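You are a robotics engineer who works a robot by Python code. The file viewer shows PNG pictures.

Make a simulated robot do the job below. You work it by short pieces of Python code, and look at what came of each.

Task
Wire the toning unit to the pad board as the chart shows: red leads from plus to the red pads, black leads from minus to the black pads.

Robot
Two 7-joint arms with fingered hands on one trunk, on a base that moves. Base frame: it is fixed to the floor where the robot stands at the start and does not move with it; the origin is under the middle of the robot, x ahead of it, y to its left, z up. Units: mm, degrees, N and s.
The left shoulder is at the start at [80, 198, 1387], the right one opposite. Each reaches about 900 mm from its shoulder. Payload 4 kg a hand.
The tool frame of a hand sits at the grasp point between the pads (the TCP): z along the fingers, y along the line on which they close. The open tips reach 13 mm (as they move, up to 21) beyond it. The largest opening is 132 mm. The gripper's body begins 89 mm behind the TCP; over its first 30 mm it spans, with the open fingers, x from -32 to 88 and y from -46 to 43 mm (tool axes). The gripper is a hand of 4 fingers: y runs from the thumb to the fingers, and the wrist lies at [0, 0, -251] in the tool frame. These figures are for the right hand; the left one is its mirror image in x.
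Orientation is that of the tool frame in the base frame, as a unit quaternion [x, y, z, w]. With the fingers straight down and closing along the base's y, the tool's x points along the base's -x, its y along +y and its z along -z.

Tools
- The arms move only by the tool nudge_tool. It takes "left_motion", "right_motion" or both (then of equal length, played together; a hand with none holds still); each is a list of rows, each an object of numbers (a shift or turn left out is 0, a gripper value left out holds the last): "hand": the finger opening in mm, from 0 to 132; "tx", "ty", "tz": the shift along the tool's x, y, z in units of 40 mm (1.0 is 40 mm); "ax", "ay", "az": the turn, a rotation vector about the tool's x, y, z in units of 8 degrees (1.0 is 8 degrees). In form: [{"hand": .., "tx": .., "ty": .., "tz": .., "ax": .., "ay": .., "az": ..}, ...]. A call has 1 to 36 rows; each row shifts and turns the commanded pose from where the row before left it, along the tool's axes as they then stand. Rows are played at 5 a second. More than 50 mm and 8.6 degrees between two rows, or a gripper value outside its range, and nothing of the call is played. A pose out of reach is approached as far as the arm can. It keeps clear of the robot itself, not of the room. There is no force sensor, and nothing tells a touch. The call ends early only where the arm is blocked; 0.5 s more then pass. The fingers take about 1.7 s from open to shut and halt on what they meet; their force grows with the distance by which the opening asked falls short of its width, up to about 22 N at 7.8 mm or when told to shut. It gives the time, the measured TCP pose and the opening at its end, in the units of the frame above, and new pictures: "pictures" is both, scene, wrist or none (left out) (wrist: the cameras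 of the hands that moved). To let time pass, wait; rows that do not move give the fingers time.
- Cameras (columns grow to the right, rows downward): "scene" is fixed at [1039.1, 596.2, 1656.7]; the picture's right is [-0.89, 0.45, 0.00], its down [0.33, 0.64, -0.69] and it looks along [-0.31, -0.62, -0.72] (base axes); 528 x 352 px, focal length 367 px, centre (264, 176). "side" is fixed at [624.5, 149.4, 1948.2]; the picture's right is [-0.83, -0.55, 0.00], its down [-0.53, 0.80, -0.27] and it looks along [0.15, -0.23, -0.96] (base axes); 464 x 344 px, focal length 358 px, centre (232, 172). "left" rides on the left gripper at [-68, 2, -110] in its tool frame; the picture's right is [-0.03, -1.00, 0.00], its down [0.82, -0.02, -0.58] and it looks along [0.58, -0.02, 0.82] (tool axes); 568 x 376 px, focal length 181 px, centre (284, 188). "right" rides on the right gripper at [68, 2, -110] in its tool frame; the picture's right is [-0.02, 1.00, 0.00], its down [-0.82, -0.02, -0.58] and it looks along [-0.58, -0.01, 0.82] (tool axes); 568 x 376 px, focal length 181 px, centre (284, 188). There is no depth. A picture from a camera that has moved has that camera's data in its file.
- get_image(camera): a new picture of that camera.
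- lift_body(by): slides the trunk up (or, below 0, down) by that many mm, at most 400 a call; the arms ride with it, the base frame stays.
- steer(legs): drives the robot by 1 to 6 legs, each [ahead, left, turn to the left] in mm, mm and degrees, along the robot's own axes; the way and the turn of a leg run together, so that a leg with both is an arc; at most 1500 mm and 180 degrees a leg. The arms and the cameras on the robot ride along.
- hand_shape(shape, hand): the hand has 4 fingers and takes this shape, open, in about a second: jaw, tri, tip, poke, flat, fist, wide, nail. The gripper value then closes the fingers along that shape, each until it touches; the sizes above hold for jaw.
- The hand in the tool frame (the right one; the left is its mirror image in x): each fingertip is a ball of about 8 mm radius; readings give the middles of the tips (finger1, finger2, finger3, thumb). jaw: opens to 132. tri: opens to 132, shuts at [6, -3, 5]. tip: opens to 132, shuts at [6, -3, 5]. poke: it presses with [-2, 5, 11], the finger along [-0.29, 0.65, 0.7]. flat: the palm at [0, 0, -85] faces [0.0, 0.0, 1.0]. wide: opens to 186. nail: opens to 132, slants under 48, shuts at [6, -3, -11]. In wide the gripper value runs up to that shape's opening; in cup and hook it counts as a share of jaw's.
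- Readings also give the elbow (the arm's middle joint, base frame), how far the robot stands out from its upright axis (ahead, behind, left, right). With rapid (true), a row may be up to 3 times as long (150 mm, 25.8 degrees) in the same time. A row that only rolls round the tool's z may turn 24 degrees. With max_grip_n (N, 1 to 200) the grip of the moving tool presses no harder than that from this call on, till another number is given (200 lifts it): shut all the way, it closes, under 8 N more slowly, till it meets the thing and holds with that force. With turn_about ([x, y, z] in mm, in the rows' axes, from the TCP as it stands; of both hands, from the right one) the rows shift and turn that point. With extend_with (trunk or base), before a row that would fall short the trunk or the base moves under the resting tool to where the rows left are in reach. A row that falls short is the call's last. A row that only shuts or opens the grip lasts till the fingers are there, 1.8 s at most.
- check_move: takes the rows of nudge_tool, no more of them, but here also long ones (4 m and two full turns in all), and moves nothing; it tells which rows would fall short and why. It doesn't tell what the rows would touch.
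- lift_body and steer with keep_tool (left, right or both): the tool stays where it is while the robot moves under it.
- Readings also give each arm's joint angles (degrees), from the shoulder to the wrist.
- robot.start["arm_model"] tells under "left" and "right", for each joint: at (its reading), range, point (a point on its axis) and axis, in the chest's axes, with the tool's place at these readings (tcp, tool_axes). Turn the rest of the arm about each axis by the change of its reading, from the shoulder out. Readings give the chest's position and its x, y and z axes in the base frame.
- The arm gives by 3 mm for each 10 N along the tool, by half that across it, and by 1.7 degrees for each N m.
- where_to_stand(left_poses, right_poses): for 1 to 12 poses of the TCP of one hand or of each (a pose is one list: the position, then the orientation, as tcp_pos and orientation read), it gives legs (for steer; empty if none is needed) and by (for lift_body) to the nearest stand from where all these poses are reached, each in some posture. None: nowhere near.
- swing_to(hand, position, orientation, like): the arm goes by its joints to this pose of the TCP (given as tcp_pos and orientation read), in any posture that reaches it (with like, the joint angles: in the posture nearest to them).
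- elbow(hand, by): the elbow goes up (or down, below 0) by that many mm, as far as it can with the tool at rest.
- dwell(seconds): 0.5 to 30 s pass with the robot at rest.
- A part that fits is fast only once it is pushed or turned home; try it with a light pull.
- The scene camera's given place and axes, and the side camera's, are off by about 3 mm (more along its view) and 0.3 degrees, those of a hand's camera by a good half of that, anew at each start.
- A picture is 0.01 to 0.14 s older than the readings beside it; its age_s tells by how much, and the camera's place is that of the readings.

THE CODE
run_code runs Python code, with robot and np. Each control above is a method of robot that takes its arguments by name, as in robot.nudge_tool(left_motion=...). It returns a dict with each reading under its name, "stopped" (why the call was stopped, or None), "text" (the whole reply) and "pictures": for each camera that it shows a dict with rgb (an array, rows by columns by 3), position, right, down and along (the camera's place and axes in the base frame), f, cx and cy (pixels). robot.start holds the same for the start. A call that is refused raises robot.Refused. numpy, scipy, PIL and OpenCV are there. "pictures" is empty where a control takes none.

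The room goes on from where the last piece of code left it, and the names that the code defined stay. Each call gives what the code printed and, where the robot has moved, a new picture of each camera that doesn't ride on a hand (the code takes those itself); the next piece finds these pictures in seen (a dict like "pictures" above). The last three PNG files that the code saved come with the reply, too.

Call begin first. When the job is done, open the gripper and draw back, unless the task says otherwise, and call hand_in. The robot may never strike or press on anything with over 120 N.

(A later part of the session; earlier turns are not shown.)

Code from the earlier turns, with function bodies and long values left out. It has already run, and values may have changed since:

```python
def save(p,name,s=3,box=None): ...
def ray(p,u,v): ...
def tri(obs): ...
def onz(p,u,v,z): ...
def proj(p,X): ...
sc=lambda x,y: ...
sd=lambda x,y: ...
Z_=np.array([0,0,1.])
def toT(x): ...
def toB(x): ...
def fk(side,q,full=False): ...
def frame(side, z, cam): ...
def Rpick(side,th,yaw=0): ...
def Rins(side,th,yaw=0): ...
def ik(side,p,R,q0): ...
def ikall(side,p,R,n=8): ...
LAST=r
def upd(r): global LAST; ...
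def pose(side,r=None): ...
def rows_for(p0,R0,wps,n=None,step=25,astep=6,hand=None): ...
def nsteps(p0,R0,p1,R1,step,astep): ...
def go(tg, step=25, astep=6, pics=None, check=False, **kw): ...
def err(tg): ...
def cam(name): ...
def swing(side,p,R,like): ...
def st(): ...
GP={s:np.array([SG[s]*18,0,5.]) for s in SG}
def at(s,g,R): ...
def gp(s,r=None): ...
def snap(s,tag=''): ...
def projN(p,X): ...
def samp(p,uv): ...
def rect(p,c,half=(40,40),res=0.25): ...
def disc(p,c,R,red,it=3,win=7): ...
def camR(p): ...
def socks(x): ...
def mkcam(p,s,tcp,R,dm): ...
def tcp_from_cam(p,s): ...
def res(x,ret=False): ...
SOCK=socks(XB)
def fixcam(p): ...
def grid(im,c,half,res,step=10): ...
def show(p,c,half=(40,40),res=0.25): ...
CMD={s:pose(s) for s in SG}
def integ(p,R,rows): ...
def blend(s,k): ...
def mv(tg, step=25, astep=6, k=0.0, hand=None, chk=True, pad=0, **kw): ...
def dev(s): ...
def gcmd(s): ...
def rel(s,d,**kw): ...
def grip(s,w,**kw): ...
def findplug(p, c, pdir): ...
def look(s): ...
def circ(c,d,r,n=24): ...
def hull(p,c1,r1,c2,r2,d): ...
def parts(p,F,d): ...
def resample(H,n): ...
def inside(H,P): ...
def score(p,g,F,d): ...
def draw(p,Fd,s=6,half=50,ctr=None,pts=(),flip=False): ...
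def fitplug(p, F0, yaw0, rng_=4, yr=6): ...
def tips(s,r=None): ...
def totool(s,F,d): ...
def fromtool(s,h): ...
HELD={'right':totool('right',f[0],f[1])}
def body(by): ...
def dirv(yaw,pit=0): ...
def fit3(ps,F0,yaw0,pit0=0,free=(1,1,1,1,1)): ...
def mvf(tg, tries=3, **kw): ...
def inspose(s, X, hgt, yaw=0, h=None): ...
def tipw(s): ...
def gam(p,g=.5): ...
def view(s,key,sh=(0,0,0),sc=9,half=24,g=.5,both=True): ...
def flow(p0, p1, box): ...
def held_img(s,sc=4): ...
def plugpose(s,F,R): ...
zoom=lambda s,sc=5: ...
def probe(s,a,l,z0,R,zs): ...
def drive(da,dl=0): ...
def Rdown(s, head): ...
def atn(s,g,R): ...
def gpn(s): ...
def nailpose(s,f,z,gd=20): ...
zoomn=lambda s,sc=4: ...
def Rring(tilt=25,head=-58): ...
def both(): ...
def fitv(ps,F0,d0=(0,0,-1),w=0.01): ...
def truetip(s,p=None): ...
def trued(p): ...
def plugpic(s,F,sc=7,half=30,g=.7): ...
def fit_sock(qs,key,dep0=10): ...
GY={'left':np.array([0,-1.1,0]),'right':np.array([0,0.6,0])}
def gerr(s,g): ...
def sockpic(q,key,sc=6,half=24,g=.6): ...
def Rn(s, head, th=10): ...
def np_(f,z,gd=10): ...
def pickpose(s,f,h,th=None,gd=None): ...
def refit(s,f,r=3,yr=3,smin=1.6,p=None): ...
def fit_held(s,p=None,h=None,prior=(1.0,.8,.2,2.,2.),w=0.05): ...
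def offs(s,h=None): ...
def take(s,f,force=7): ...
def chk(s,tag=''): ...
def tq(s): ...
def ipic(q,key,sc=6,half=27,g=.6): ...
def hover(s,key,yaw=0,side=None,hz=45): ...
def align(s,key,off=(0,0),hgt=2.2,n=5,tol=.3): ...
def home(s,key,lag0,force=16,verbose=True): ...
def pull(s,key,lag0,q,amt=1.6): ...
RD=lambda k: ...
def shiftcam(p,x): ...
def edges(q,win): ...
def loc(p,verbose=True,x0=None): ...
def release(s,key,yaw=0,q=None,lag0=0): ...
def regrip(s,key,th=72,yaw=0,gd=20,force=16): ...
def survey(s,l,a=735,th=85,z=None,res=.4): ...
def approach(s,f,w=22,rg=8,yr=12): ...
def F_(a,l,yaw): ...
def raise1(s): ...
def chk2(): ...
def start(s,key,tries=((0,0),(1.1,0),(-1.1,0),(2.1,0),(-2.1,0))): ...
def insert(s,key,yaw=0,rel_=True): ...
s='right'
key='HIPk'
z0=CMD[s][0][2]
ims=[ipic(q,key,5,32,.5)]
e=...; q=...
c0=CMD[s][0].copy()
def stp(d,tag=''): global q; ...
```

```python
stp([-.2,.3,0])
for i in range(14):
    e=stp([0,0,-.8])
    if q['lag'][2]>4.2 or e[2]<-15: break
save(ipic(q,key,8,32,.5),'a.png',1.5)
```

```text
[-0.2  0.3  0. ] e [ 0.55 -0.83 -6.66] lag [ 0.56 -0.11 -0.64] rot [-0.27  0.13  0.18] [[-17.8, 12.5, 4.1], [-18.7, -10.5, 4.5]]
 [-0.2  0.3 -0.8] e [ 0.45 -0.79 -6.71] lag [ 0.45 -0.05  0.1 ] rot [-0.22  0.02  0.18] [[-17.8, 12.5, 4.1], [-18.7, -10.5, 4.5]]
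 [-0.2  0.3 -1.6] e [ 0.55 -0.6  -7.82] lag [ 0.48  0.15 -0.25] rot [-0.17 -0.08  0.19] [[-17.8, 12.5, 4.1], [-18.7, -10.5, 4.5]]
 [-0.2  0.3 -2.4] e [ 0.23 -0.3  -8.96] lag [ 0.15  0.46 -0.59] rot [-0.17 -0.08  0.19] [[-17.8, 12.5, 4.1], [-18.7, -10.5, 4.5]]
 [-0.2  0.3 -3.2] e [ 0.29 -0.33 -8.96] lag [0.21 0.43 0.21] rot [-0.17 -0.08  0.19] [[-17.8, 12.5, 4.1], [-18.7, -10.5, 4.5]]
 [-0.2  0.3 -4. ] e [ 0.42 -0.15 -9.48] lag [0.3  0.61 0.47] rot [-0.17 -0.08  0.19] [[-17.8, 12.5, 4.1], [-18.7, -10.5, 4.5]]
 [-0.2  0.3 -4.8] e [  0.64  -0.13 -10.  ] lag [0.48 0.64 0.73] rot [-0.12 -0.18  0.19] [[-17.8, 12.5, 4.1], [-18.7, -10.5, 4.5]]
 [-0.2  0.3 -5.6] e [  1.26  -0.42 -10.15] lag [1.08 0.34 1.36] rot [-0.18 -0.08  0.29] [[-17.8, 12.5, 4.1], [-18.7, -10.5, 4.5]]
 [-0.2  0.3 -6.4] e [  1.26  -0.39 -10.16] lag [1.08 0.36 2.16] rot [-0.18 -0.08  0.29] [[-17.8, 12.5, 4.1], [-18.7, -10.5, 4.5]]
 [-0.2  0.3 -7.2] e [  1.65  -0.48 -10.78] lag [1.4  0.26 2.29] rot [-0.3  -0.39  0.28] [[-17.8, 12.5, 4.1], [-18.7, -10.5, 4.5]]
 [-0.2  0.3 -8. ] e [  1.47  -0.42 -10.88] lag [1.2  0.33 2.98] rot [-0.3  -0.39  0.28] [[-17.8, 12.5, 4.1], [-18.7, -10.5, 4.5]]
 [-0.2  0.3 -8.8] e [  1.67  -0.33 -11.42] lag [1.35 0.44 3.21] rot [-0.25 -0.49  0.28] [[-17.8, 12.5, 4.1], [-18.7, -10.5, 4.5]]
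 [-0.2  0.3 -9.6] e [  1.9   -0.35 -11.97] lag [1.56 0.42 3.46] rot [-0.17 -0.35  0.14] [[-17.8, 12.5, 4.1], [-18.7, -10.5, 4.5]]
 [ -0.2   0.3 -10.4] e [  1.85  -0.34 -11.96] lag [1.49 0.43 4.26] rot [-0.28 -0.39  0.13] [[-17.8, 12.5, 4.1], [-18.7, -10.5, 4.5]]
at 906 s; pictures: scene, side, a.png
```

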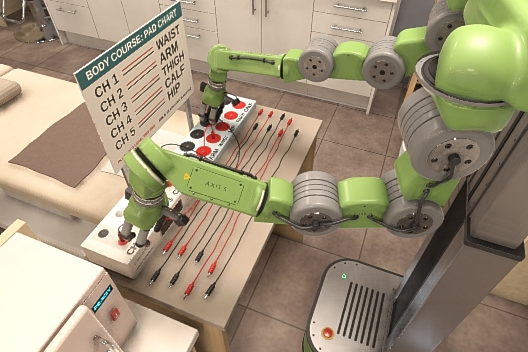

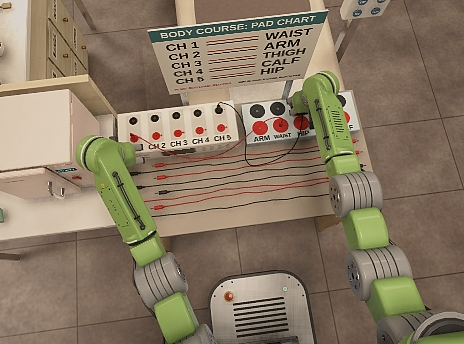

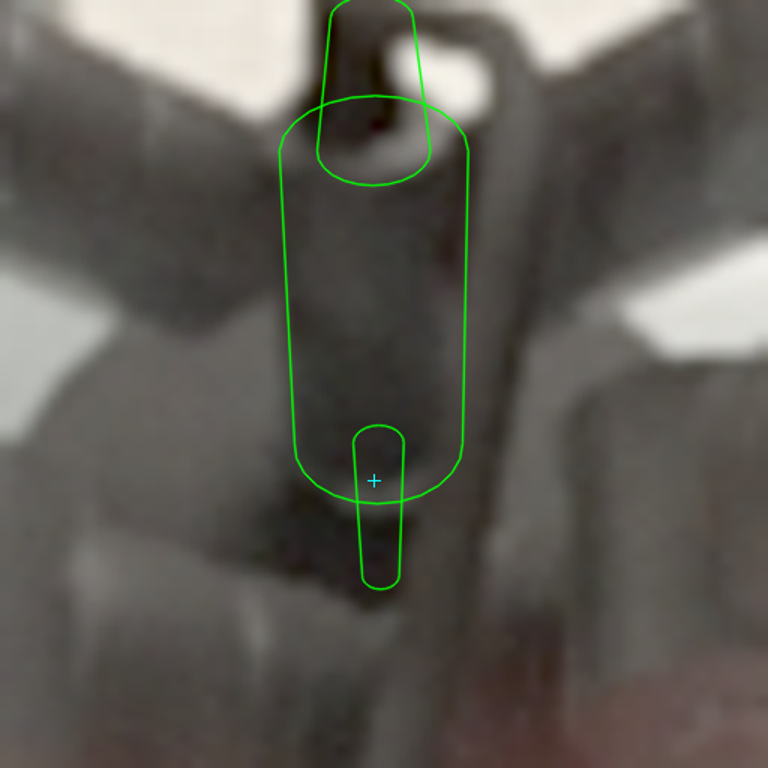

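```python
for d in [(-1,0),(-1,0),(-1,0),(3,0),(1,0),(1,0),(-2,0),(0,1),(0,1),(0,-2),(0,-1),(0,-1),(0,2)]:
    e=stp([d[0],d[1],0])
    if e[2]<-14.3: break
save(ipic(q,key,8,32,.5),'a.png',1.5)
```

```text
[ -1.2   0.3 -10.4] e [  1.15  -0.03 -12.09] lag [1.74 0.75 4.09] rot [-0.17 -0.59  0.03] [[-17.8, 12.5, 4.1], [-18.7, -10.5, 4.5]]
 [ -2.2   0.3 -10.4] e [  0.65  -0.27 -12.31] lag [2.25 0.5  3.87] rot [-0.17 -0.59  0.03] [[-17.8, 12.5, 4.1], [-18.7, -10.5, 4.5]]
 [ -3.2   0.3 -10.4] e [  0.03  -0.34 -12.25] lag [2.64 0.43 3.95] rot [-0.18 -0.6   0.14] [[-17.8, 12.5, 4.1], [-18.7, -10.5, 4.5]]
 [ -0.2   0.3 -10.4] e [  2.07  -0.56 -12.66] lag [1.71 0.21 3.55] rot [-0.18 -0.6   0.14] [[-17.8, 12.5, 4.1], [-18.7, -10.5, 4.5]]
 [  0.8   0.3 -10.4] e [  2.01  -0.53 -12.67] lag [0.64 0.23 3.54] rot [-0.18 -0.6   0.14] [[-17.8, 12.5, 4.1], [-18.7, -10.5, 4.5]]
 [  1.8   0.3 -10.4] e [  2.18  -0.47 -12.64] lag [-0.15  0.3   3.58] rot [-0.23 -0.5   0.13] [[-17.8, 12.5, 4.1], [-18.7, -10.5, 4.5]]
 [ -0.2   0.3 -10.4] e [  2.2   -0.49 -12.74] lag [1.86 0.29 3.49] rot [-0.23 -0.5   0.13] [[-17.8, 12.5, 4.1], [-18.7, -10.5, 4.5]]
 [ -0.2   1.3 -10.4] e [  1.66  -0.11 -12.64] lag [ 1.3  -0.32  3.57] rot [-0.22 -0.49  0.03] [[-17.8, 12.5, 4.1], [-18.8, -10.7, 3.9]]
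 [ -0.2   2.3 -10.4] e [  1.84   0.03 -12.71] lag [ 1.5  -1.15  3.51] rot [-0.37 -0.43  0.01] [[-17.8, 12.5, 4.1], [-18.8, -10.7, 3.9]]
 [ -0.2   0.3 -10.4] e [  1.7   -0.08 -12.69] lag [1.36 0.73 3.53] rot [-0.37 -0.43  0.01] [[-17.8, 12.5, 4.1], [-18.8, -10.7, 3.9]]
 [ -0.2  -0.7 -10.4] e [  1.86  -0.55 -12.74] lag [1.52 1.23 3.48] rot [-0.17 -0.35  0.14] [[-17.8, 12.5, 4.1], [-18.8, -10.7, 3.9]]
 [ -0.2  -1.7 -10.4] e [  1.53  -0.85 -12.72] lag [1.19 1.89 3.5 ] rot [-0.13 -0.45  0.14] [[-17.8, 12.5, 4.1], [-17.8, -10.0, 4.5]]
 [ -0.2   0.3 -10.4] e [  1.71  -0.27 -12.84] lag [1.39 0.5  3.39] rot [-0.23 -0.5   0.13] [[-17.8, 12.5, 4.1], [-18.6, -11.3, 3.7]]
at 911 s; pictures: scene, side, a.png
```

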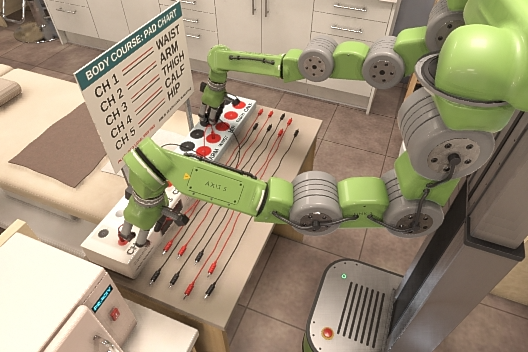

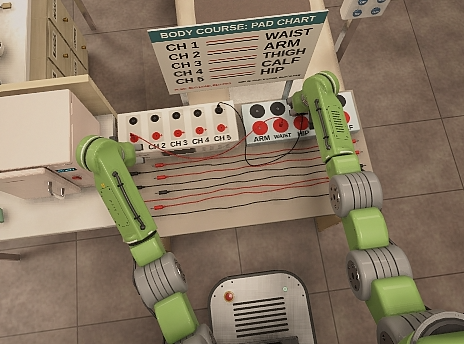

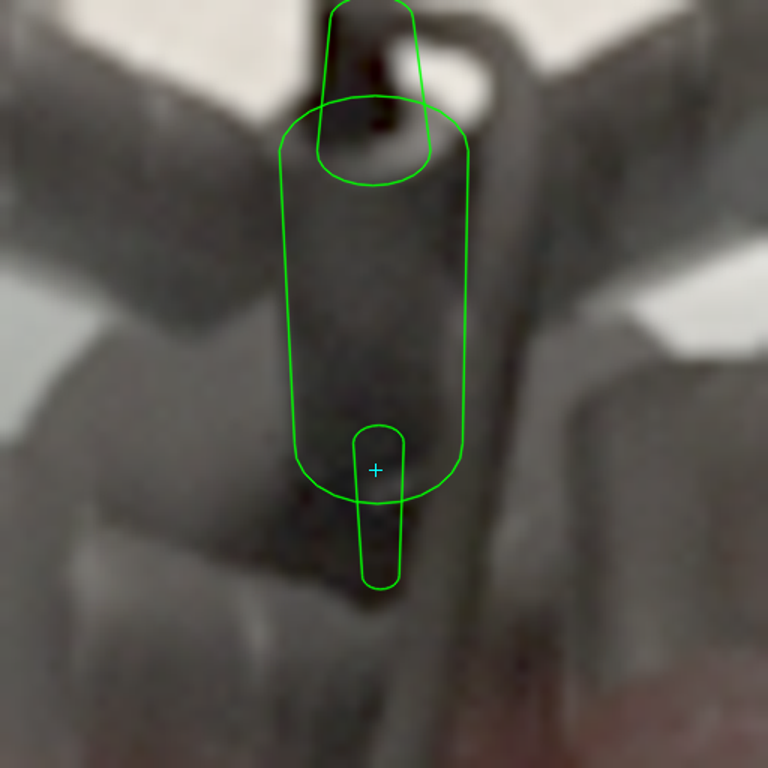

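```python
grip(s,0,max_grip_n=30);ims=[]
for i in range(9):
    e=stp([-.15,0,-1.2])
    if i%2==0: ims.append(ipic(q,key,5,32,.5))
    if q['lag'][2]>10 or e[2]<-17: break
ims.append(ipic(q,key,5,32,.5));save(np.hstack(ims),'b.png',1)
```

```text
[ -0.35   0.3  -11.6 ] e [  1.75  -0.27 -13.15] lag [1.58 0.51 4.28] rot [-0.23 -0.5   0.13] [[-18.6, 11.9, 2.8], [-18.2, -10.3, 4.5]]
 [ -0.5   0.3 -12.8] e [  1.56  -0.33 -15.71] lag [1.52 0.45 2.92] rot [-0.18 -0.33  0.19] [[-18.6, 11.9, 2.8], [-18.8, -10.8, 4.2]]
 [ -0.65   0.3  -14.  ] e [  1.36  -0.34 -16.15] lag [1.49 0.43 3.69] rot [-0.33 -0.28  0.17] [[-18.6, 11.9, 2.8], [-18.8, -10.8, 4.2]]
 [ -0.8   0.3 -15.2] e [  1.41  -0.36 -16.26] lag [1.68 0.42 4.77] rot [-0.33 -0.28  0.17] [[-18.6, 11.9, 2.8], [-18.8, -10.8, 4.2]]
 [ -0.95   0.3  -16.4 ] e [  1.43  -0.38 -16.32] lag [1.85 0.41 5.91] rot [-0.33 -0.28  0.17] [[-18.6, 11.9, 2.8], [-18.8, -10.8, 4.2]]
 [ -1.1   0.3 -17.6] e [  1.36  -0.43 -16.35] lag [1.91 0.37 7.07] rot [-0.33 -0.28  0.17] [[-18.6, 11.9, 2.8], [-18.8, -10.8, 4.2]]
 [ -1.25   0.3  -18.8 ] e [  1.36  -0.43 -16.37] lag [2.06 0.37 8.25] rot [-0.28 -0.39  0.13] [[-18.6, 11.9, 2.8], [-18.8, -10.8, 4.2]]
 [ -1.4   0.3 -20. ] e [  1.42  -0.48 -16.42] lag [2.24 0.33 9.38] rot [-0.28 -0.39  0.13] [[-18.6, 11.9, 2.8], [-18.8, -10.8, 4.2]]
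 [ -1.55   0.3  -21.2 ] e [  1.41  -0.45 -16.45] lag [ 2.39  0.38 10.55] rot [-0.28 -0.39  0.13] [[-18.6, 11.9, 2.8], [-18.8, -10.8, 4.2]]
at 915 s; pictures: scene, side, b.png
```

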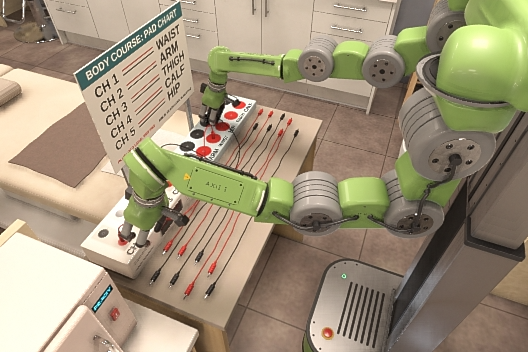

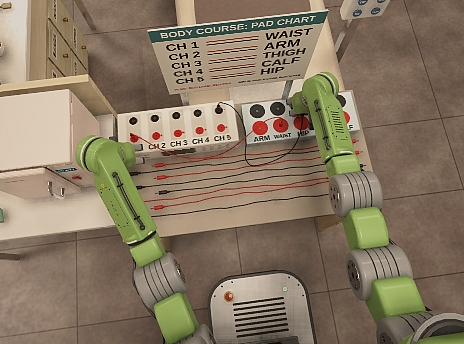

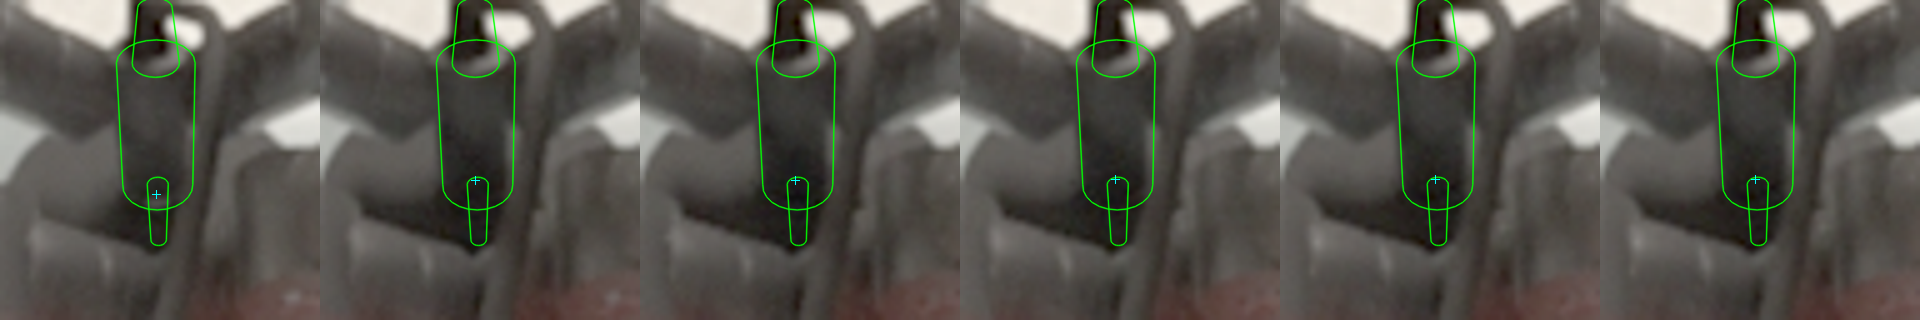

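```python
stp([1.5,0,7]);stp([.8,0,2.5])
for i in range(6):
    e=stp([0,0,.8])
    if q['lag'][2]<-2.6 or e[2]>-14: break
rel(s,[0,0,q['lag'][2]+.5]);grip(s,25)
rel(s,-dirv(0)*10+Z_*26,step=6)
def seatview(s,key,d=(-30,0,12),g=.5):
    q1=tq(s);x,Fd=fit_sock([q1],key)
    ims=[draw(gam(q1,g),[Fd],6,27,ctr=projN(q1,SOCK[key]+Z_*14),flip=True)]
    rel(s,d,step=12)
    q2=tq(s);x2,Fd=fit_sock([q2],key)
    ims.append(draw(gam(q2,g),[Fd],6,27,ctr=projN(q2,SOCK[key]+Z_*14),flip=True))
    print('  seat',key,x,x2);return np.hstack(ims),(x[0]+x2[0])/2
im,dep=seatview(s,key,(-30,0,25));save(im,'a.png',2)
```

```text
[ -0.05   0.3  -14.2 ] e [  1.5   -0.54 -16.48] lag [1.17 0.24 3.63] rot [-0.27 -0.13  0.17] [[-18.6, 11.9, 2.8], [-18.8, -10.8, 4.2]]
 [  0.75   0.3  -11.7 ] e [  1.52  -0.44 -16.43] lag [0.41 0.33 1.19] rot [-0.07 -0.03  0.2 ] [[-18.6, 11.9, 2.8], [-18.8, -10.8, 4.2]]
 [  0.75   0.3  -10.9 ] e [  1.16  -0.56 -16.36] lag [0.07 0.19 0.48] rot [-0.07 -0.03  0.2 ] [[-17.6, 12.1, 4.2], [-18.8, -10.8, 4.2]]
 [  0.75   0.3  -10.1 ] e [  0.92  -0.41 -16.23] lag [-0.14  0.35 -0.18] rot [-0.22  0.02  0.18] [[-17.6, 12.1, 4.2], [-18.8, -10.8, 4.2]]
 [ 0.75  0.3  -9.3 ] e [  0.88  -0.39 -16.26] lag [-0.16  0.36 -1.  ] rot [-0.22  0.02  0.18] [[-17.6, 12.1, 4.2], [-18.8, -10.8, 4.2]]
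 [ 0.75  0.3  -8.5 ] e [  1.04  -0.35 -16.1 ] lag [ 0.06  0.4  -1.61] rot [-0.16  0.18  0.19] [[-17.6, 12.1, 4.2], [-18.8, -10.8, 4.2]]
 [ 0.75  0.3  -7.7 ] e [  0.99  -0.31 -16.07] lag [ 0.02  0.44 -2.38] rot [-0.2   0.02  0.03] [[-17.6, 12.1, 4.2], [-18.8, -10.8, 4.2]]
 [ 0.75  0.3  -6.9 ] e [  1.22  -0.71 -15.45] lag [ 0.41  0.01 -2.46] rot [-0.15  0.43  0.19] [[-17.6, 12.1, 4.2], [-18.8, -10.8, 4.2]]
  seat HIPk [13.17  0.17 -1.37] [13.57  0.1  -1.26]
at 925 s; pictures: scene, side, a.png
```

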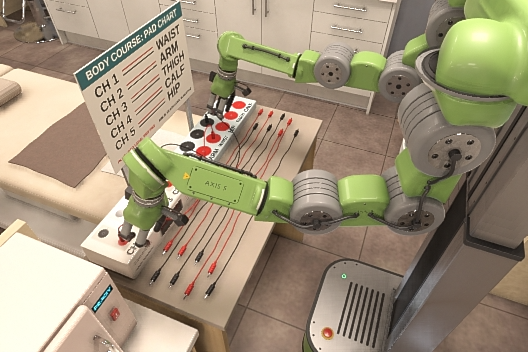

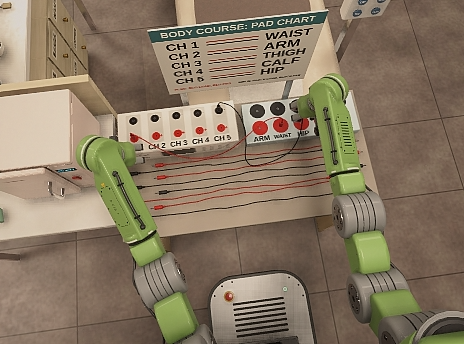

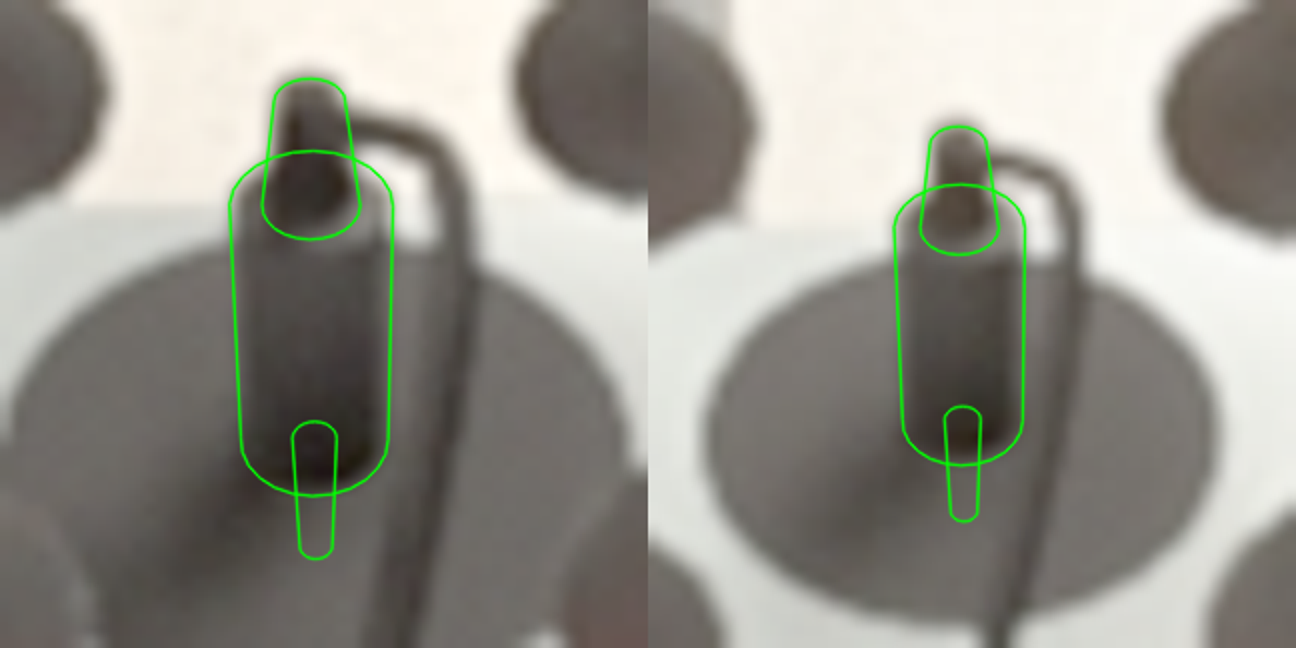

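```python
rel('right',[-20,0,30],step=14)
def regrip2(s,key,dep=9,th=80,yaw=0,gd=21,force=30):
    R=Rins(s,th,yaw);fz=14-dep;g=SOCK[key]+Z_*(fz+gd)
    if abs(LAST[s+'_width']-25)>2.5: grip(s,25)
    if np.linalg.norm(gcmd(s)-g)>45: mvf({s:at(s,g-R@GY[s]-dirv(yaw)*30+Z_*50,R)},step=16,k=.3)
    mv({s:at(s,g-R@GY[s]-dirv(yaw)*12+Z_*20,R)},step=8,astep=4)
    mv({s:at(s,g-R@GY[s],R)},step=5)
    for i in range(4):
        q=tq(s);e=q['tcp']+q['R']@(GP[s]+GY[s])-g
        if np.abs(e).max()<.45: break
        rel(s,-e*.8)
    lag0=q['lag'][2];print('  regrip err',e,'lag0',q['lag'])
    HELD[s]=(q['R'].T@(SOCK[key]+Z_*fz-q['tcp']),q['R'].T@-Z_)
    grip(s,0,max_grip_n=force);return tq(s),lag0
def path(s,ds):
    # rows through small offsets (table axes) from the commanded pose
    P,R=CMD[s];way=[(P+np.array(d,float),R) for d in ds]
    rows=rows_for(P,R,way,[1]*len(way));r=upd(robot.nudge_tool(**{s+'_motion':rows}));CMD[s]=integ(P,R,rows)
    if r['stopped']: CMD[s]=pose(s);raise RuntimeError(r['text'])
def wig(s,dz,A=1.6,B=1.2):
    pts=[(-A,0),(-A,0),(0,B),(A*.6,B*.5),(A*.6,0),(0,-B),(-A,-B*.5),(-A,0),(0,0)]
    path(s,[(x,y,-dz*(i+1)/len(pts)) for i,(x,y) in enumerate(pts)])
def press(s,key,lag0=0,lmax=9.5,verbose=True):
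    q=tq(s);log=[];e=q['tip']-SOCK[key];snap=False;c0=CMD[s][0].copy();L=q['lag'][2]-lag0
    for i in range(16):
        z=e[2];L0=L
        if L<3.2: dz=min(2.0,4.0-L);rel(s,[0,0,-dz]);tag='p'
        else: dz=1.2;wig(s,dz);tag='w'
        q=tq(s);e=q['tip']-SOCK[key];L=q['lag'][2]-lag0
        log.append('%s %.1f/%.1f/x%.1f'%(tag,e[2],L,e[0]))
        if L0>2.5 and z-e[2]>2.0 and e[2]<-12.8: snap=True;break
        if L>lmax or e[2]<-16.5: break
    if snap:
        rel(s,[0,0,-max(.5,5.0-L)]);q=tq(s);e=q['tip']-SOCK[key];log.append('end %.1f/%.1f'%(e[2],q['lag'][2]-lag0))
    print('  press',snap,' | '.join(log));return q,snap
s='left';key='U1r'
q,lag0=regrip2(s,key,9);i1=ipic(q,key,5,32)
q,snap=press(s,key,lag0);save(np.hstack([i1,ipic(q,key,5,32)]),'a.png',1.5)
```

```text
regrip err [ 0.41  0.21 -0.01] lag0 [1.06 0.57 0.91]
  press False p -9.8/1.1/x0.3 | p -10.1/2.8/x0.4 | p -10.3/3.7/x0.6 | w -10.8/4.4/x1.4 | w -12.6/3.8/x1.6 | w -13.3/4.3/x1.2 | w -14.1/4.7/x1.2 | w -15.1/4.9/x1.3 | w -15.4/5.8/x1.5 | w -15.5/6.8/x1.5 | w -15.9/7.6/x1.9 | w -16.1/8.6/x2.0 | w -16.3/9.5/x2.6
at 954 s; pictures: scene, side, a.png
```

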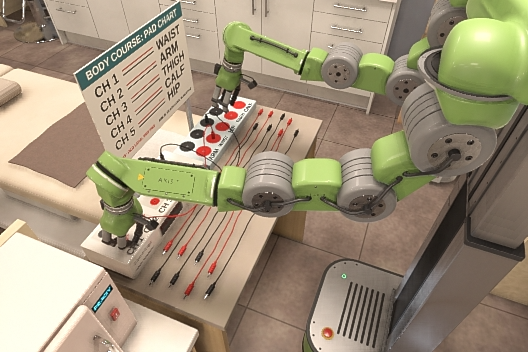

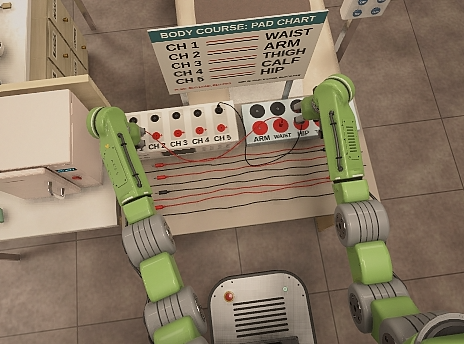

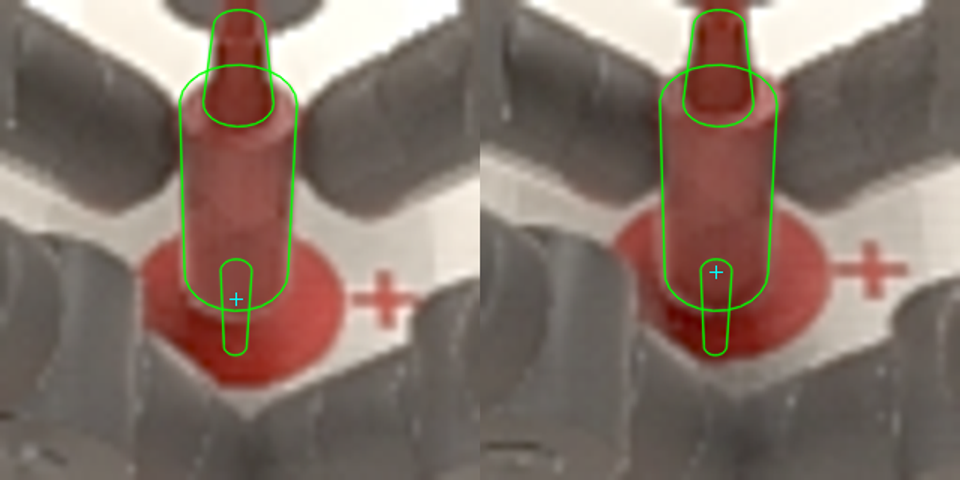

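```python
def letgo(s,key,q,lag0,yaw=0):
    rel(s,[q['lag'][0]*.3,0,q['lag'][2]-lag0-.5],step=4);grip(s,25)
    rel(s,-dirv(yaw)*11+Z_*26,step=7)
    return seatview(s,key,-dirv(yaw)*28+Z_*22)
im,dep=letgo(s,key,q,lag0);save(im,'a.png',2);print(dep)
```

```text
seat U1r [13.66  0.21 -0.62] [14.64  0.33  1.18]
14.146442441644894
at 959 s; pictures: scene, side, a.png
```

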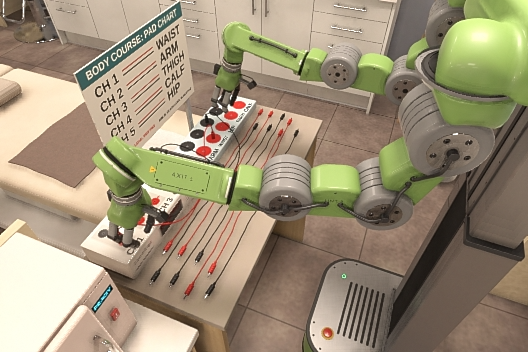

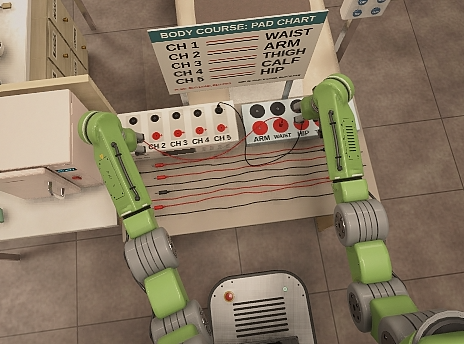

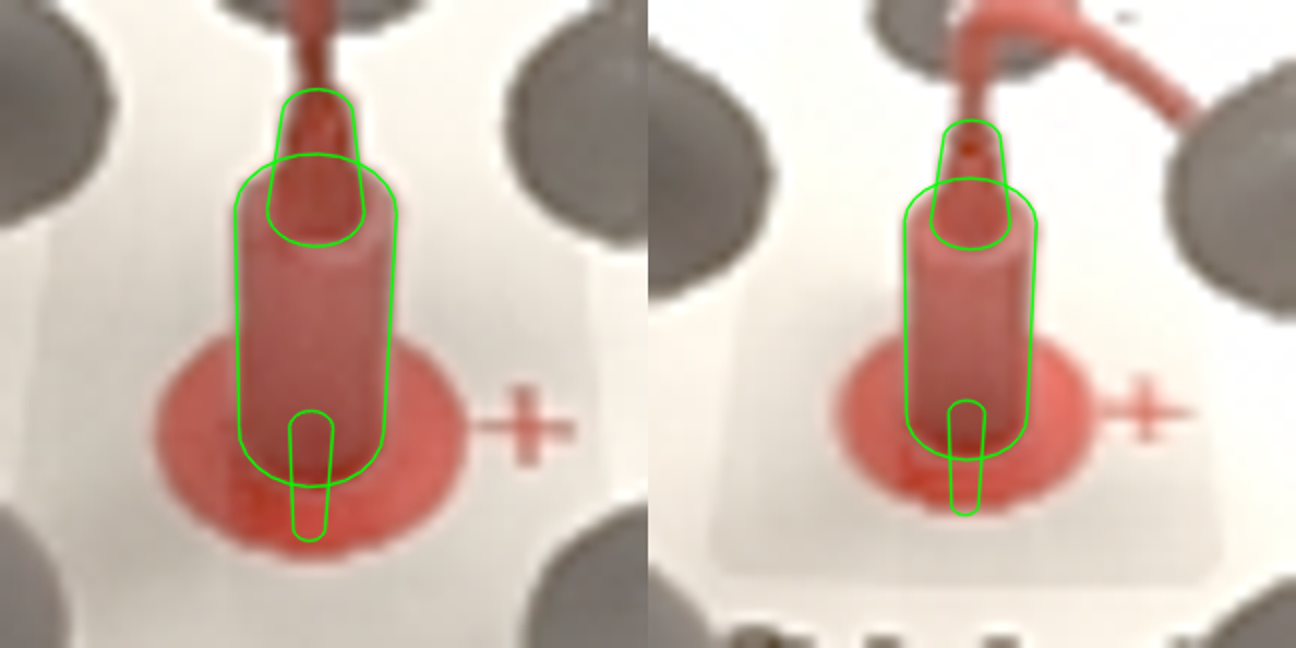

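```python
st()
s='left';key='U5k'
rel(s,[-10,0,25],step=14)
mvf({s:at(s,[740,600,1000],Rins(s,76))},step=20,k=.3)
mvf({s:at(s,SOCK[key]+[-40,0,85],Rins(s,76))},step=20,k=.3)
q=tq(s);x,Fd=fit_sock([q],key);print(x)
save(gam(q,.7)['rgb'][::-1,::-1],'b.png',2);st()
```

```text
left [693.64 828.58 941.2 ] z [0.17, -0.0, -0.98] w 25.4 q [17.4, 19.9, 58.2, 26.6, 41.9, -116.5, -67.9] elb [ 359.85  739.38 1150.2 ]
right [734.72 277.57 934.9 ] z [0.24, -0.0, -0.97] w 25.6 q [-0.5, 19.9, 59.6, 22.1, 33.4, -106.0, -56.3] elb [ 363.89  275.03 1156.3 ]
chest [  59.78  474.07 1306.3 ] t 959.4
[ 9.02  0.   -0.01]
left [755.49 550.22 959.1 ] z [0.24, -0.0, -0.97] w 25.4 q [-12.0, 31.8, 50.6, 19.6, 31.0, -106.8, -44.0] elb [ 391.61  615.57 1178.7 ]
right [733.48 277.05 932.9 ] z [0.24, -0.0, -0.97] w 25.6 q [-0.5, 19.8, 59.7, 22.1, 33.4, -106.0, -56.3] elb [ 366.07  275.25 1157.4 ]
chest [  62.5   472.63 1306.7 ] t 965.0
at 965 s; pictures: scene, side, b.png
```

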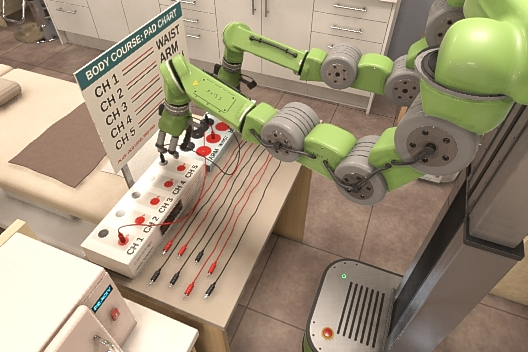

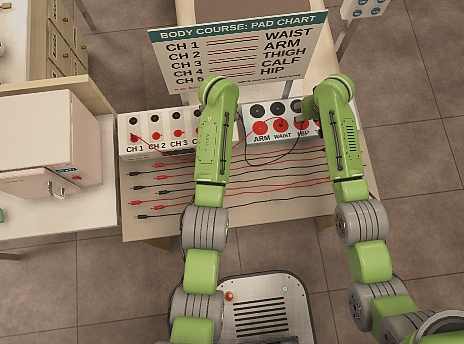

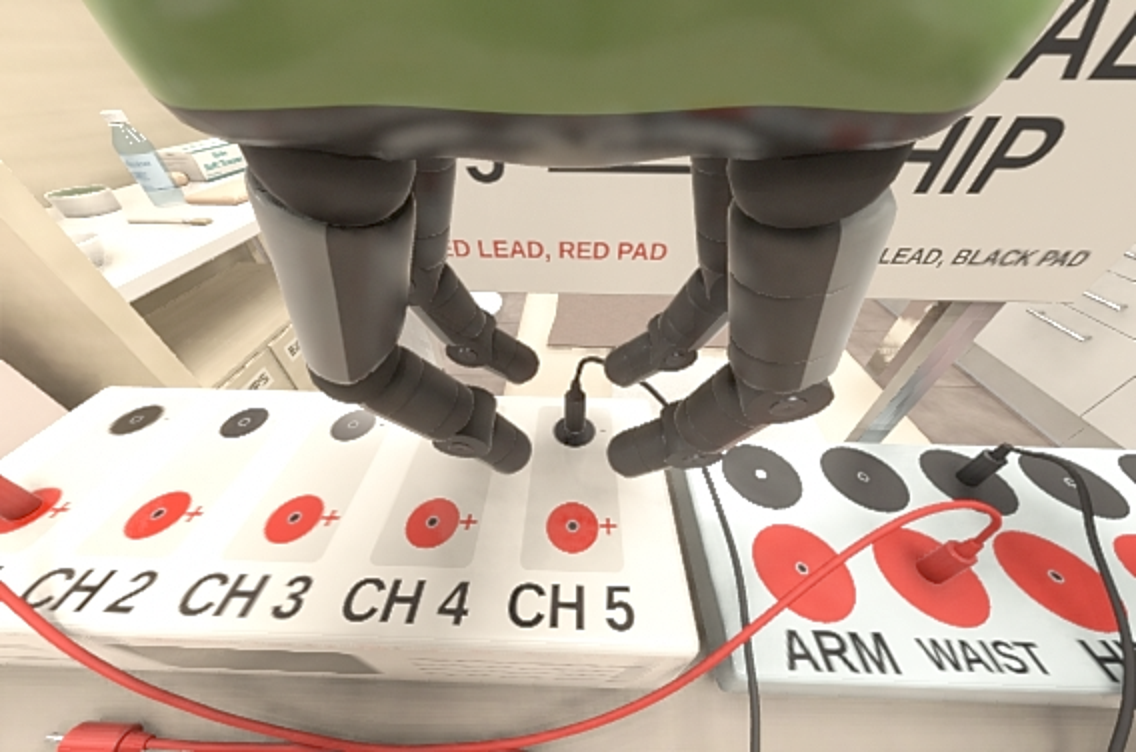

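```python
def press(s,key,lag0=0,lmax=8.0,verbose=True):
    q=tq(s);log=[];e=q['tip']-SOCK[key];L=q['lag'][2]-lag0;slow=0
    for i in range(20):
        z=e[2];L0=L
        if L<3.0: dz=min(2.0,3.9-L);rel(s,[0,0,-dz]);tag='p'
        else: dz=1.3 if L<5.5 else 1.0;wig(s,dz);tag='w'
        q=tq(s);e=q['tip']-SOCK[key];L=q['lag'][2]-lag0
        log.append('%s %.1f/%.1f/x%.1f'%(tag,e[2],L,e[0]))
        slow=slow+1 if (z-e[2]<.45 and e[2]<-14.3) else 0
        if L>lmax+(1.5 if e[2]>-14.3 else 0) or e[2]<-18.5 or (slow>=2 and L>6): break
    print('  press',' | '.join(log));return q
try:
    q,lag0=regrip2(s,key,9,th=78);i1=ipic(q,key,5,32,.5)
    q=press(s,key,lag0);i2=ipic(q,key,5,32,.5)
    im,dep=letgo(s,key,q,lag0);save(np.hstack([i1,i2,im[:320]]),'a.png',1.3);print(dep)
finally: st()
```

```text
regrip err [-0.3  -0.36  0.34] lag0 [-0.52 -0.81  0.76]
  press p -10.0/0.9/x1.1 | p -10.3/2.6/x1.5 | p -10.5/3.7/x1.4 | w -11.2/4.2/x1.2 | w -11.9/4.8/x2.1 | w -12.3/5.7/x2.0 | w -14.3/4.7/x1.1 | w -15.5/4.8/x1.2 | w -15.9/5.7/x1.2 | w -16.0/6.6/x1.3
  seat U5k [14.41 -0.02 -0.03] [14.13 -0.12 -0.37]
14.27244555294845
left [752.84 548.54 942.8 ] z [0.21, 0.0, -0.98] w 25.0 q [-12.1, 33.7, 44.9, 21.6, 31.3, -106.8, -43.8] elb [ 397.18  614.05 1175.6 ]
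right [735.11 277.1  933.7 ] z [0.24, -0.0, -0.97] w 25.6 q [-0.5, 19.8, 59.8, 21.4, 33.0, -105.2, -56.7] elb [ 361.54  277.2  1159.  ]
chest [  61.25  474.24 1309.4 ] t 993.4
at 993 s; pictures: scene, side, a.png
```

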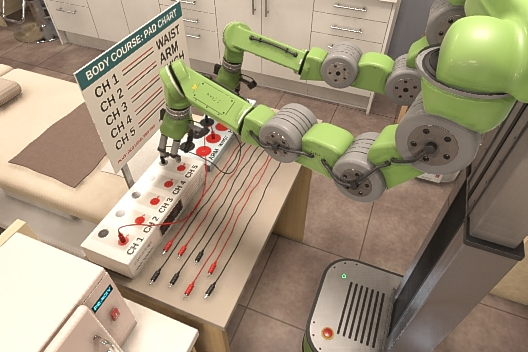

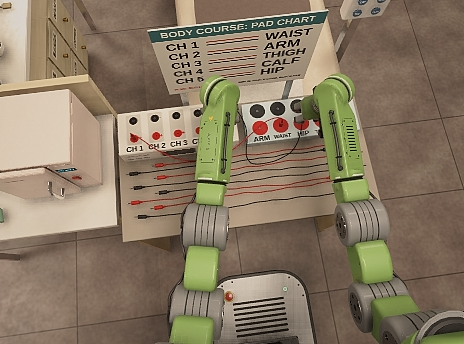

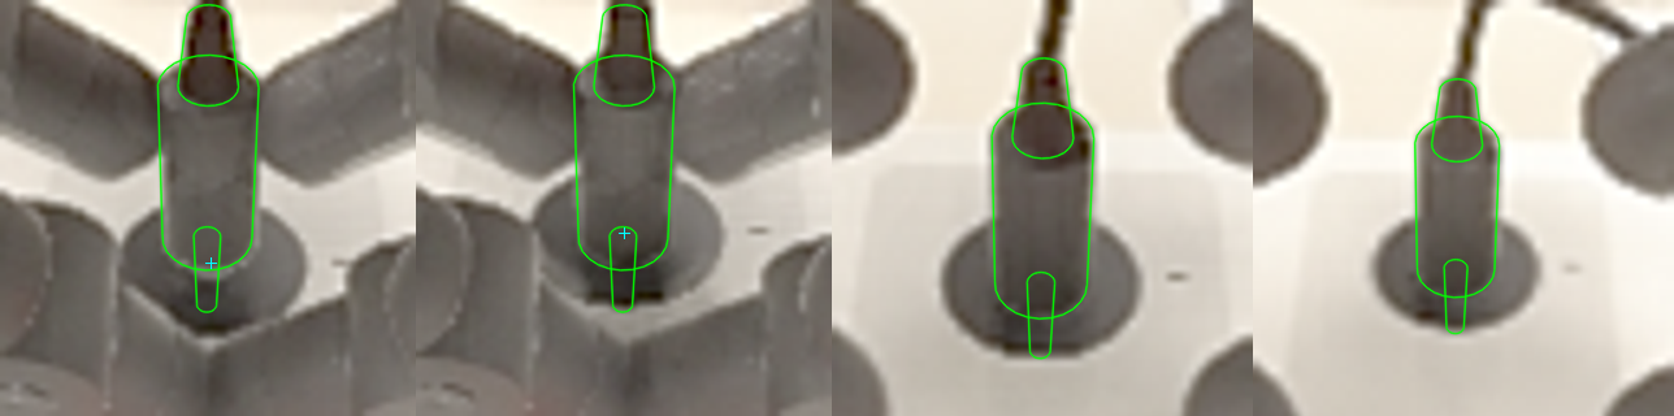

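```python
rel('left',[-50,60,30],step=16)
s='right';ims=[]
for key,d0 in (('HIPk',13.3),('WAISTr',12.8)):
    if key=='WAISTr': rel(s,[-20,0,25],step=14)
    q,lag0=regrip2(s,key,d0,th=80,gd=21.5);i1=ipic(q,key,5,32,.5)
    q=press(s,key,lag0);i2=ipic(q,key,5,32,.5)
    im,dep=letgo(s,key,q,lag0);ims.append(np.hstack([i1,i2,im[:320]]));print(dep)
save(np.vstack(ims),'a.png',1.3)
```

```text
regrip err [-0.25  0.27 -0.11] lag0 [-0.2   0.57 -0.58]
  press p -14.2/1.1/x-0.5 | p -14.5/2.7/x0.3 | p -14.9/3.5/x0.5 | w -15.4/4.3/x0.9 | w -15.7/5.3/x1.0 | w -15.7/6.5/x1.1
  seat HIPk [14.24  0.12  0.58] [13.9   0.37 -0.26]
14.068719351075718
  regrip err [-0.19 -0.23  0.3 ] lag0 [ 0.45 -0.16 -0.11]
  press p -14.1/0.7/x0.4 | p -14.4/2.3/x0.4 | p -14.8/3.5/x1.0 | w -15.6/4.0/x0.5 | w -16.4/4.4/x0.7 | w -16.6/5.6/x1.2 | w -16.8/6.3/x1.2
  seat WAISTr [13.61 -0.47 -2.34] [14.71 -0.03  0.48]
14.161196299943843
at 1038 s; pictures: scene, side, a.png
```

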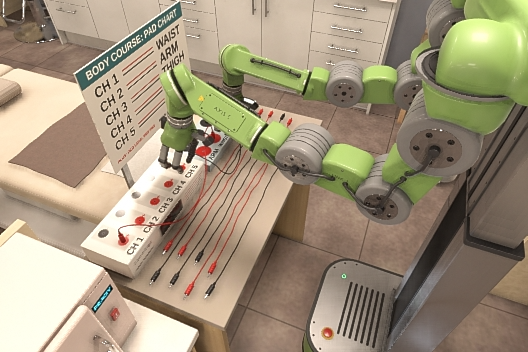

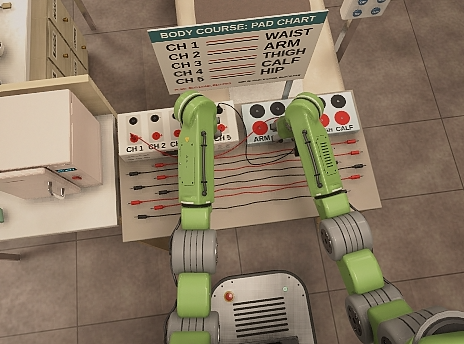

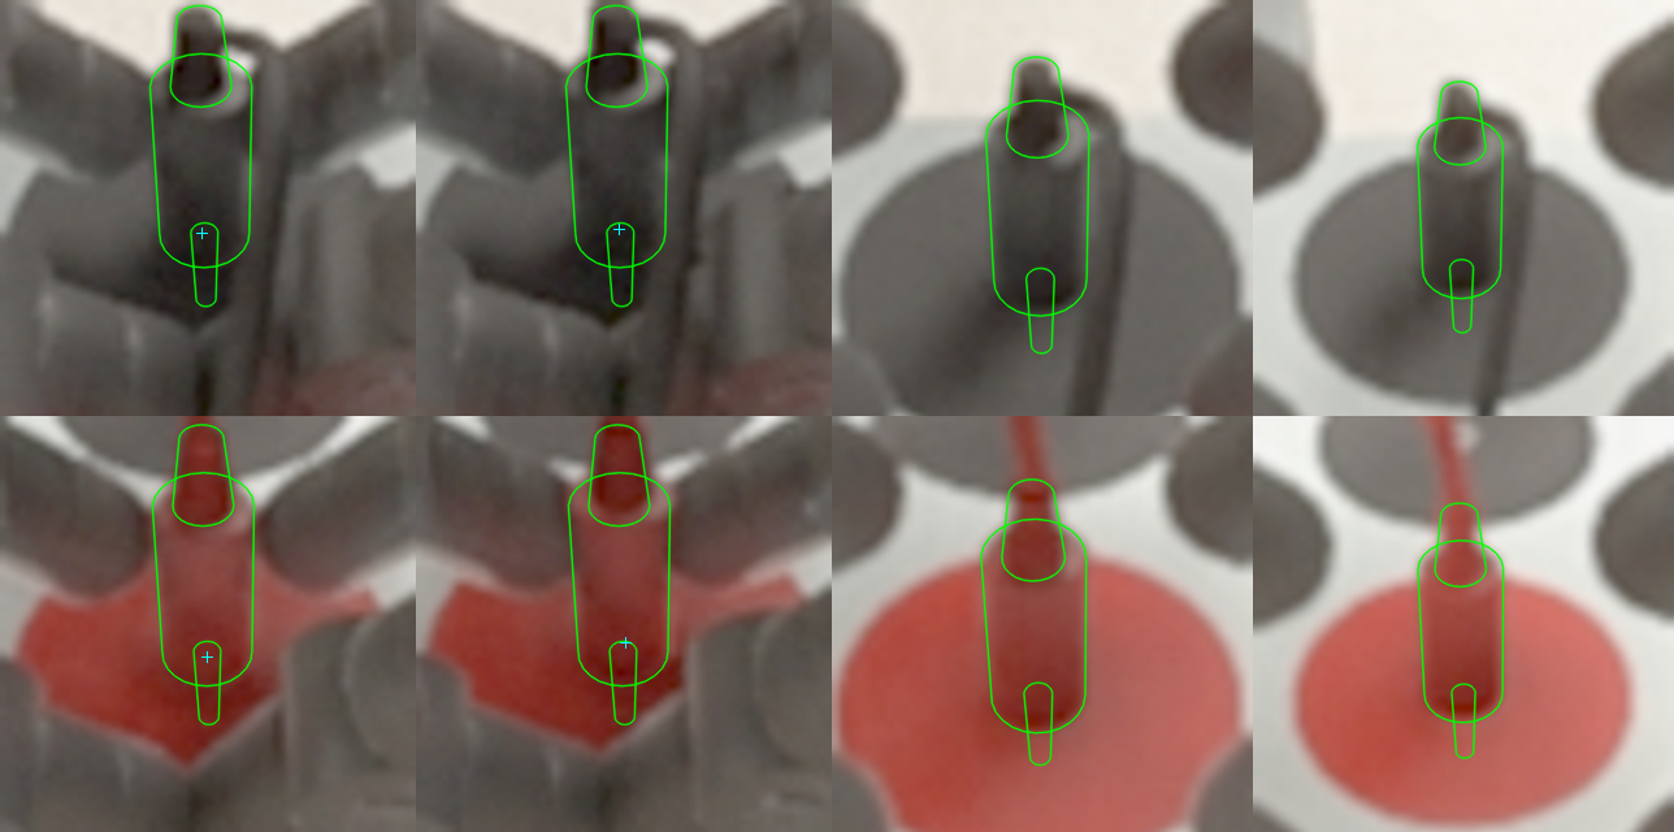

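```python
rel('right',[-10,0,50],step=16)
grip('left',100);grip('right',100)
mvf({'right':at('right',[770,340,990],Rins('right',88)),'left':at('left',[770,700,1020],Rins('left',88))},step=20,k=.3)
pr=look('right');pl=look('left')
save(np.hstack([gam(pl,.8)['rgb'][::-1,::-1],gam(pr,.8)['rgb'][::-1,::-1]]),'a.png',1.7)
```

```text
at 1044 s; pictures: scene, side, a.png
```

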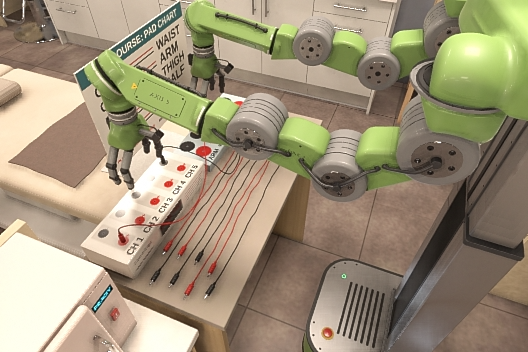

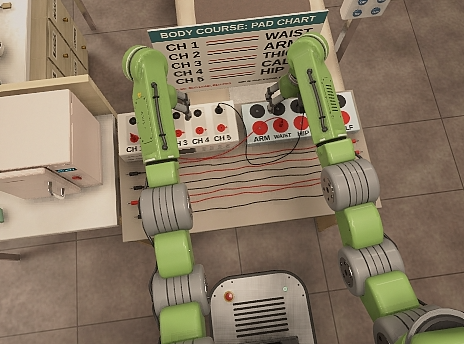

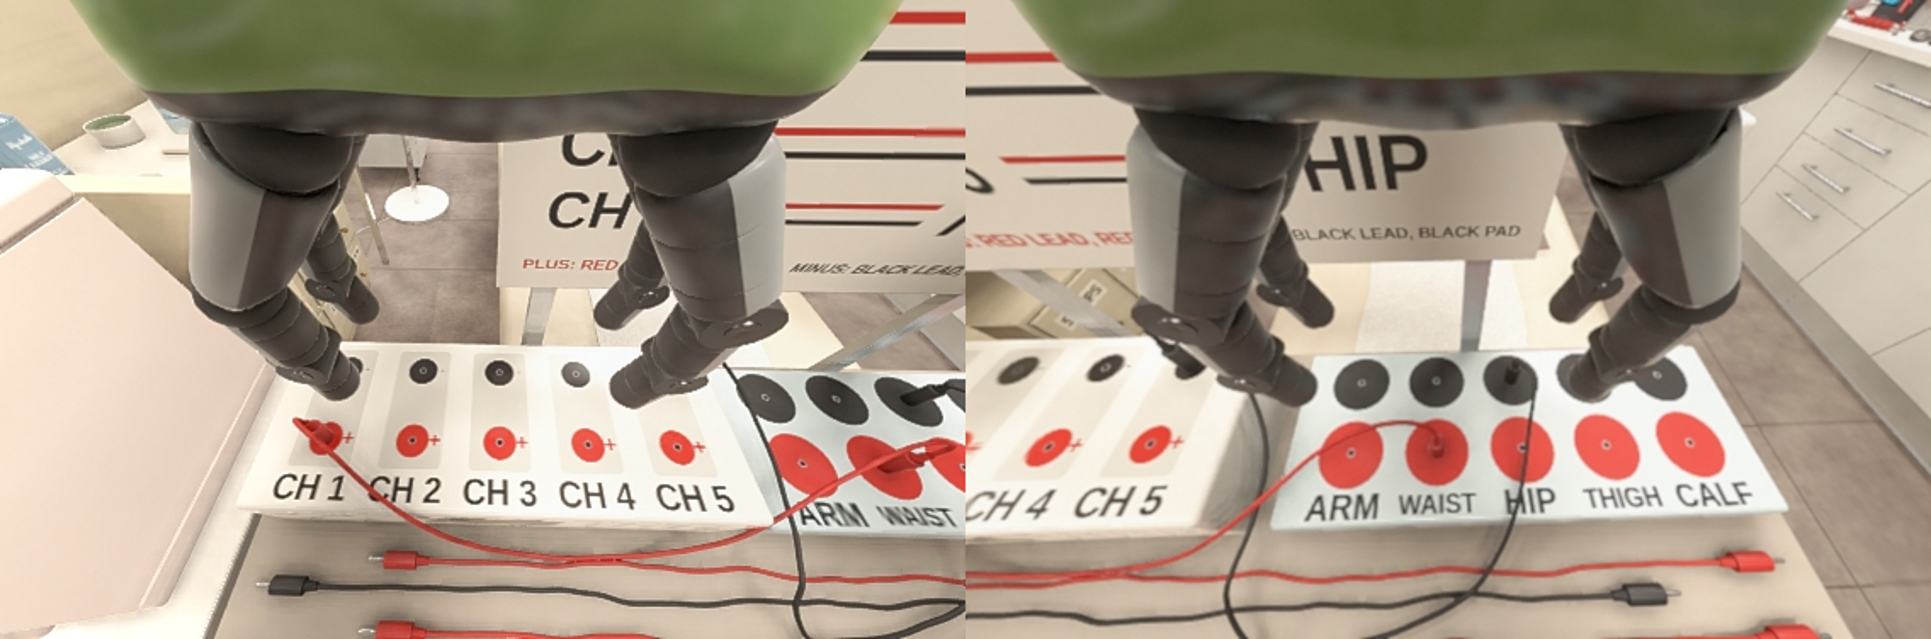

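```python
mvf({'right':at('right',[650,220,960],Rins('right',72)),'left':at('left',[650,760,990],Rins('left',72))},step=22,k=.3,hand=60)
fl=F_(534,796,90);fr=F_(534,108,-90)
mvf({'right':pickpose('right',fr,85,th=55),'left':pickpose('left',fl,85,th=55)},step=22,astep=6,k=.3)
st()
pr=look('right');pl=look('left')
save(show(pl,(560,780),(110,130),.4),'a.png',1);save(show(pr,(560,170),(110,130),.4),'b.png',1)
```

```text
left [533.08 779.99 912.1 ] z [-0.01, 0.82, -0.57] w 60.1 q [-13.4, -15.5, 60.0, 56.0, -4.6, -136.9, -129.1] elb [ 233.95  646.23 1037.7 ]
right [534.9  123.46 911.7 ] z [-0.0, -0.82, -0.57] w 59.2 q [-7.9, -16.6, 60.4, 56.4, -10.7, -127.5, -138.5] elb [ 229.16  288.93 1034.6 ]
chest [  58.18  473.6  1293.3 ] t 1051.8
Traceback (most recent call last):
  File "code125", line 7, in <module>
    save(show(pl,(560,780),(110,130),.4),'a.png',1);save(show(pr,(560,170),(110,130),.4),'b.png',1)
         ~~~~^^^^^^^^^^^^^^^^^^^^^^^^^^^
  File "code13", line 16, in show
    def show(p,c,half=(40,40),res=0.25): return grid(rect(p,c,half,res),c,half,res)
                                                     ~~~~^^^^^^^^^^^^^^
  File "code11", line 11, in rect
    X=np.stack(np.broadcast_arrays(c[0]+a[:,None],c[1]+l[None,:],c[2]),-1)
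                                                                 ~^^^
IndexError: tuple index out of range
at 1052 s; pictures: scene, side
```

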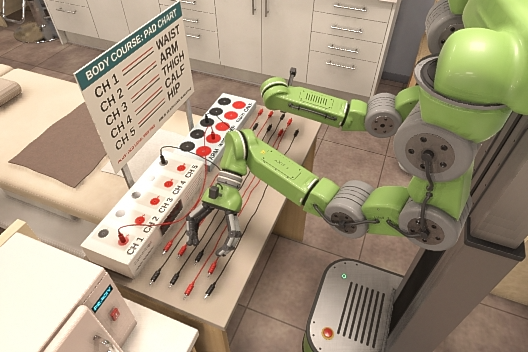

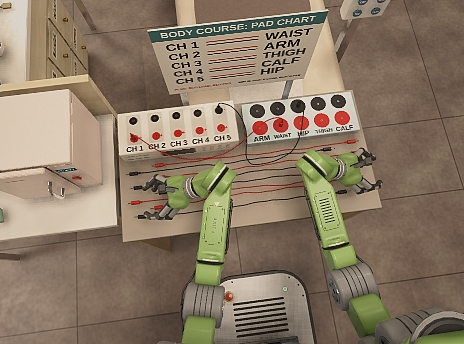

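```python
save(show(pl,(560,760,803),(100,140),.3),'a.png',1);save(show(pr,(560,190,803),(100,140),.3),'b.png',1)
```

```text
at 1052 s; pictures: a.png, b.png
```

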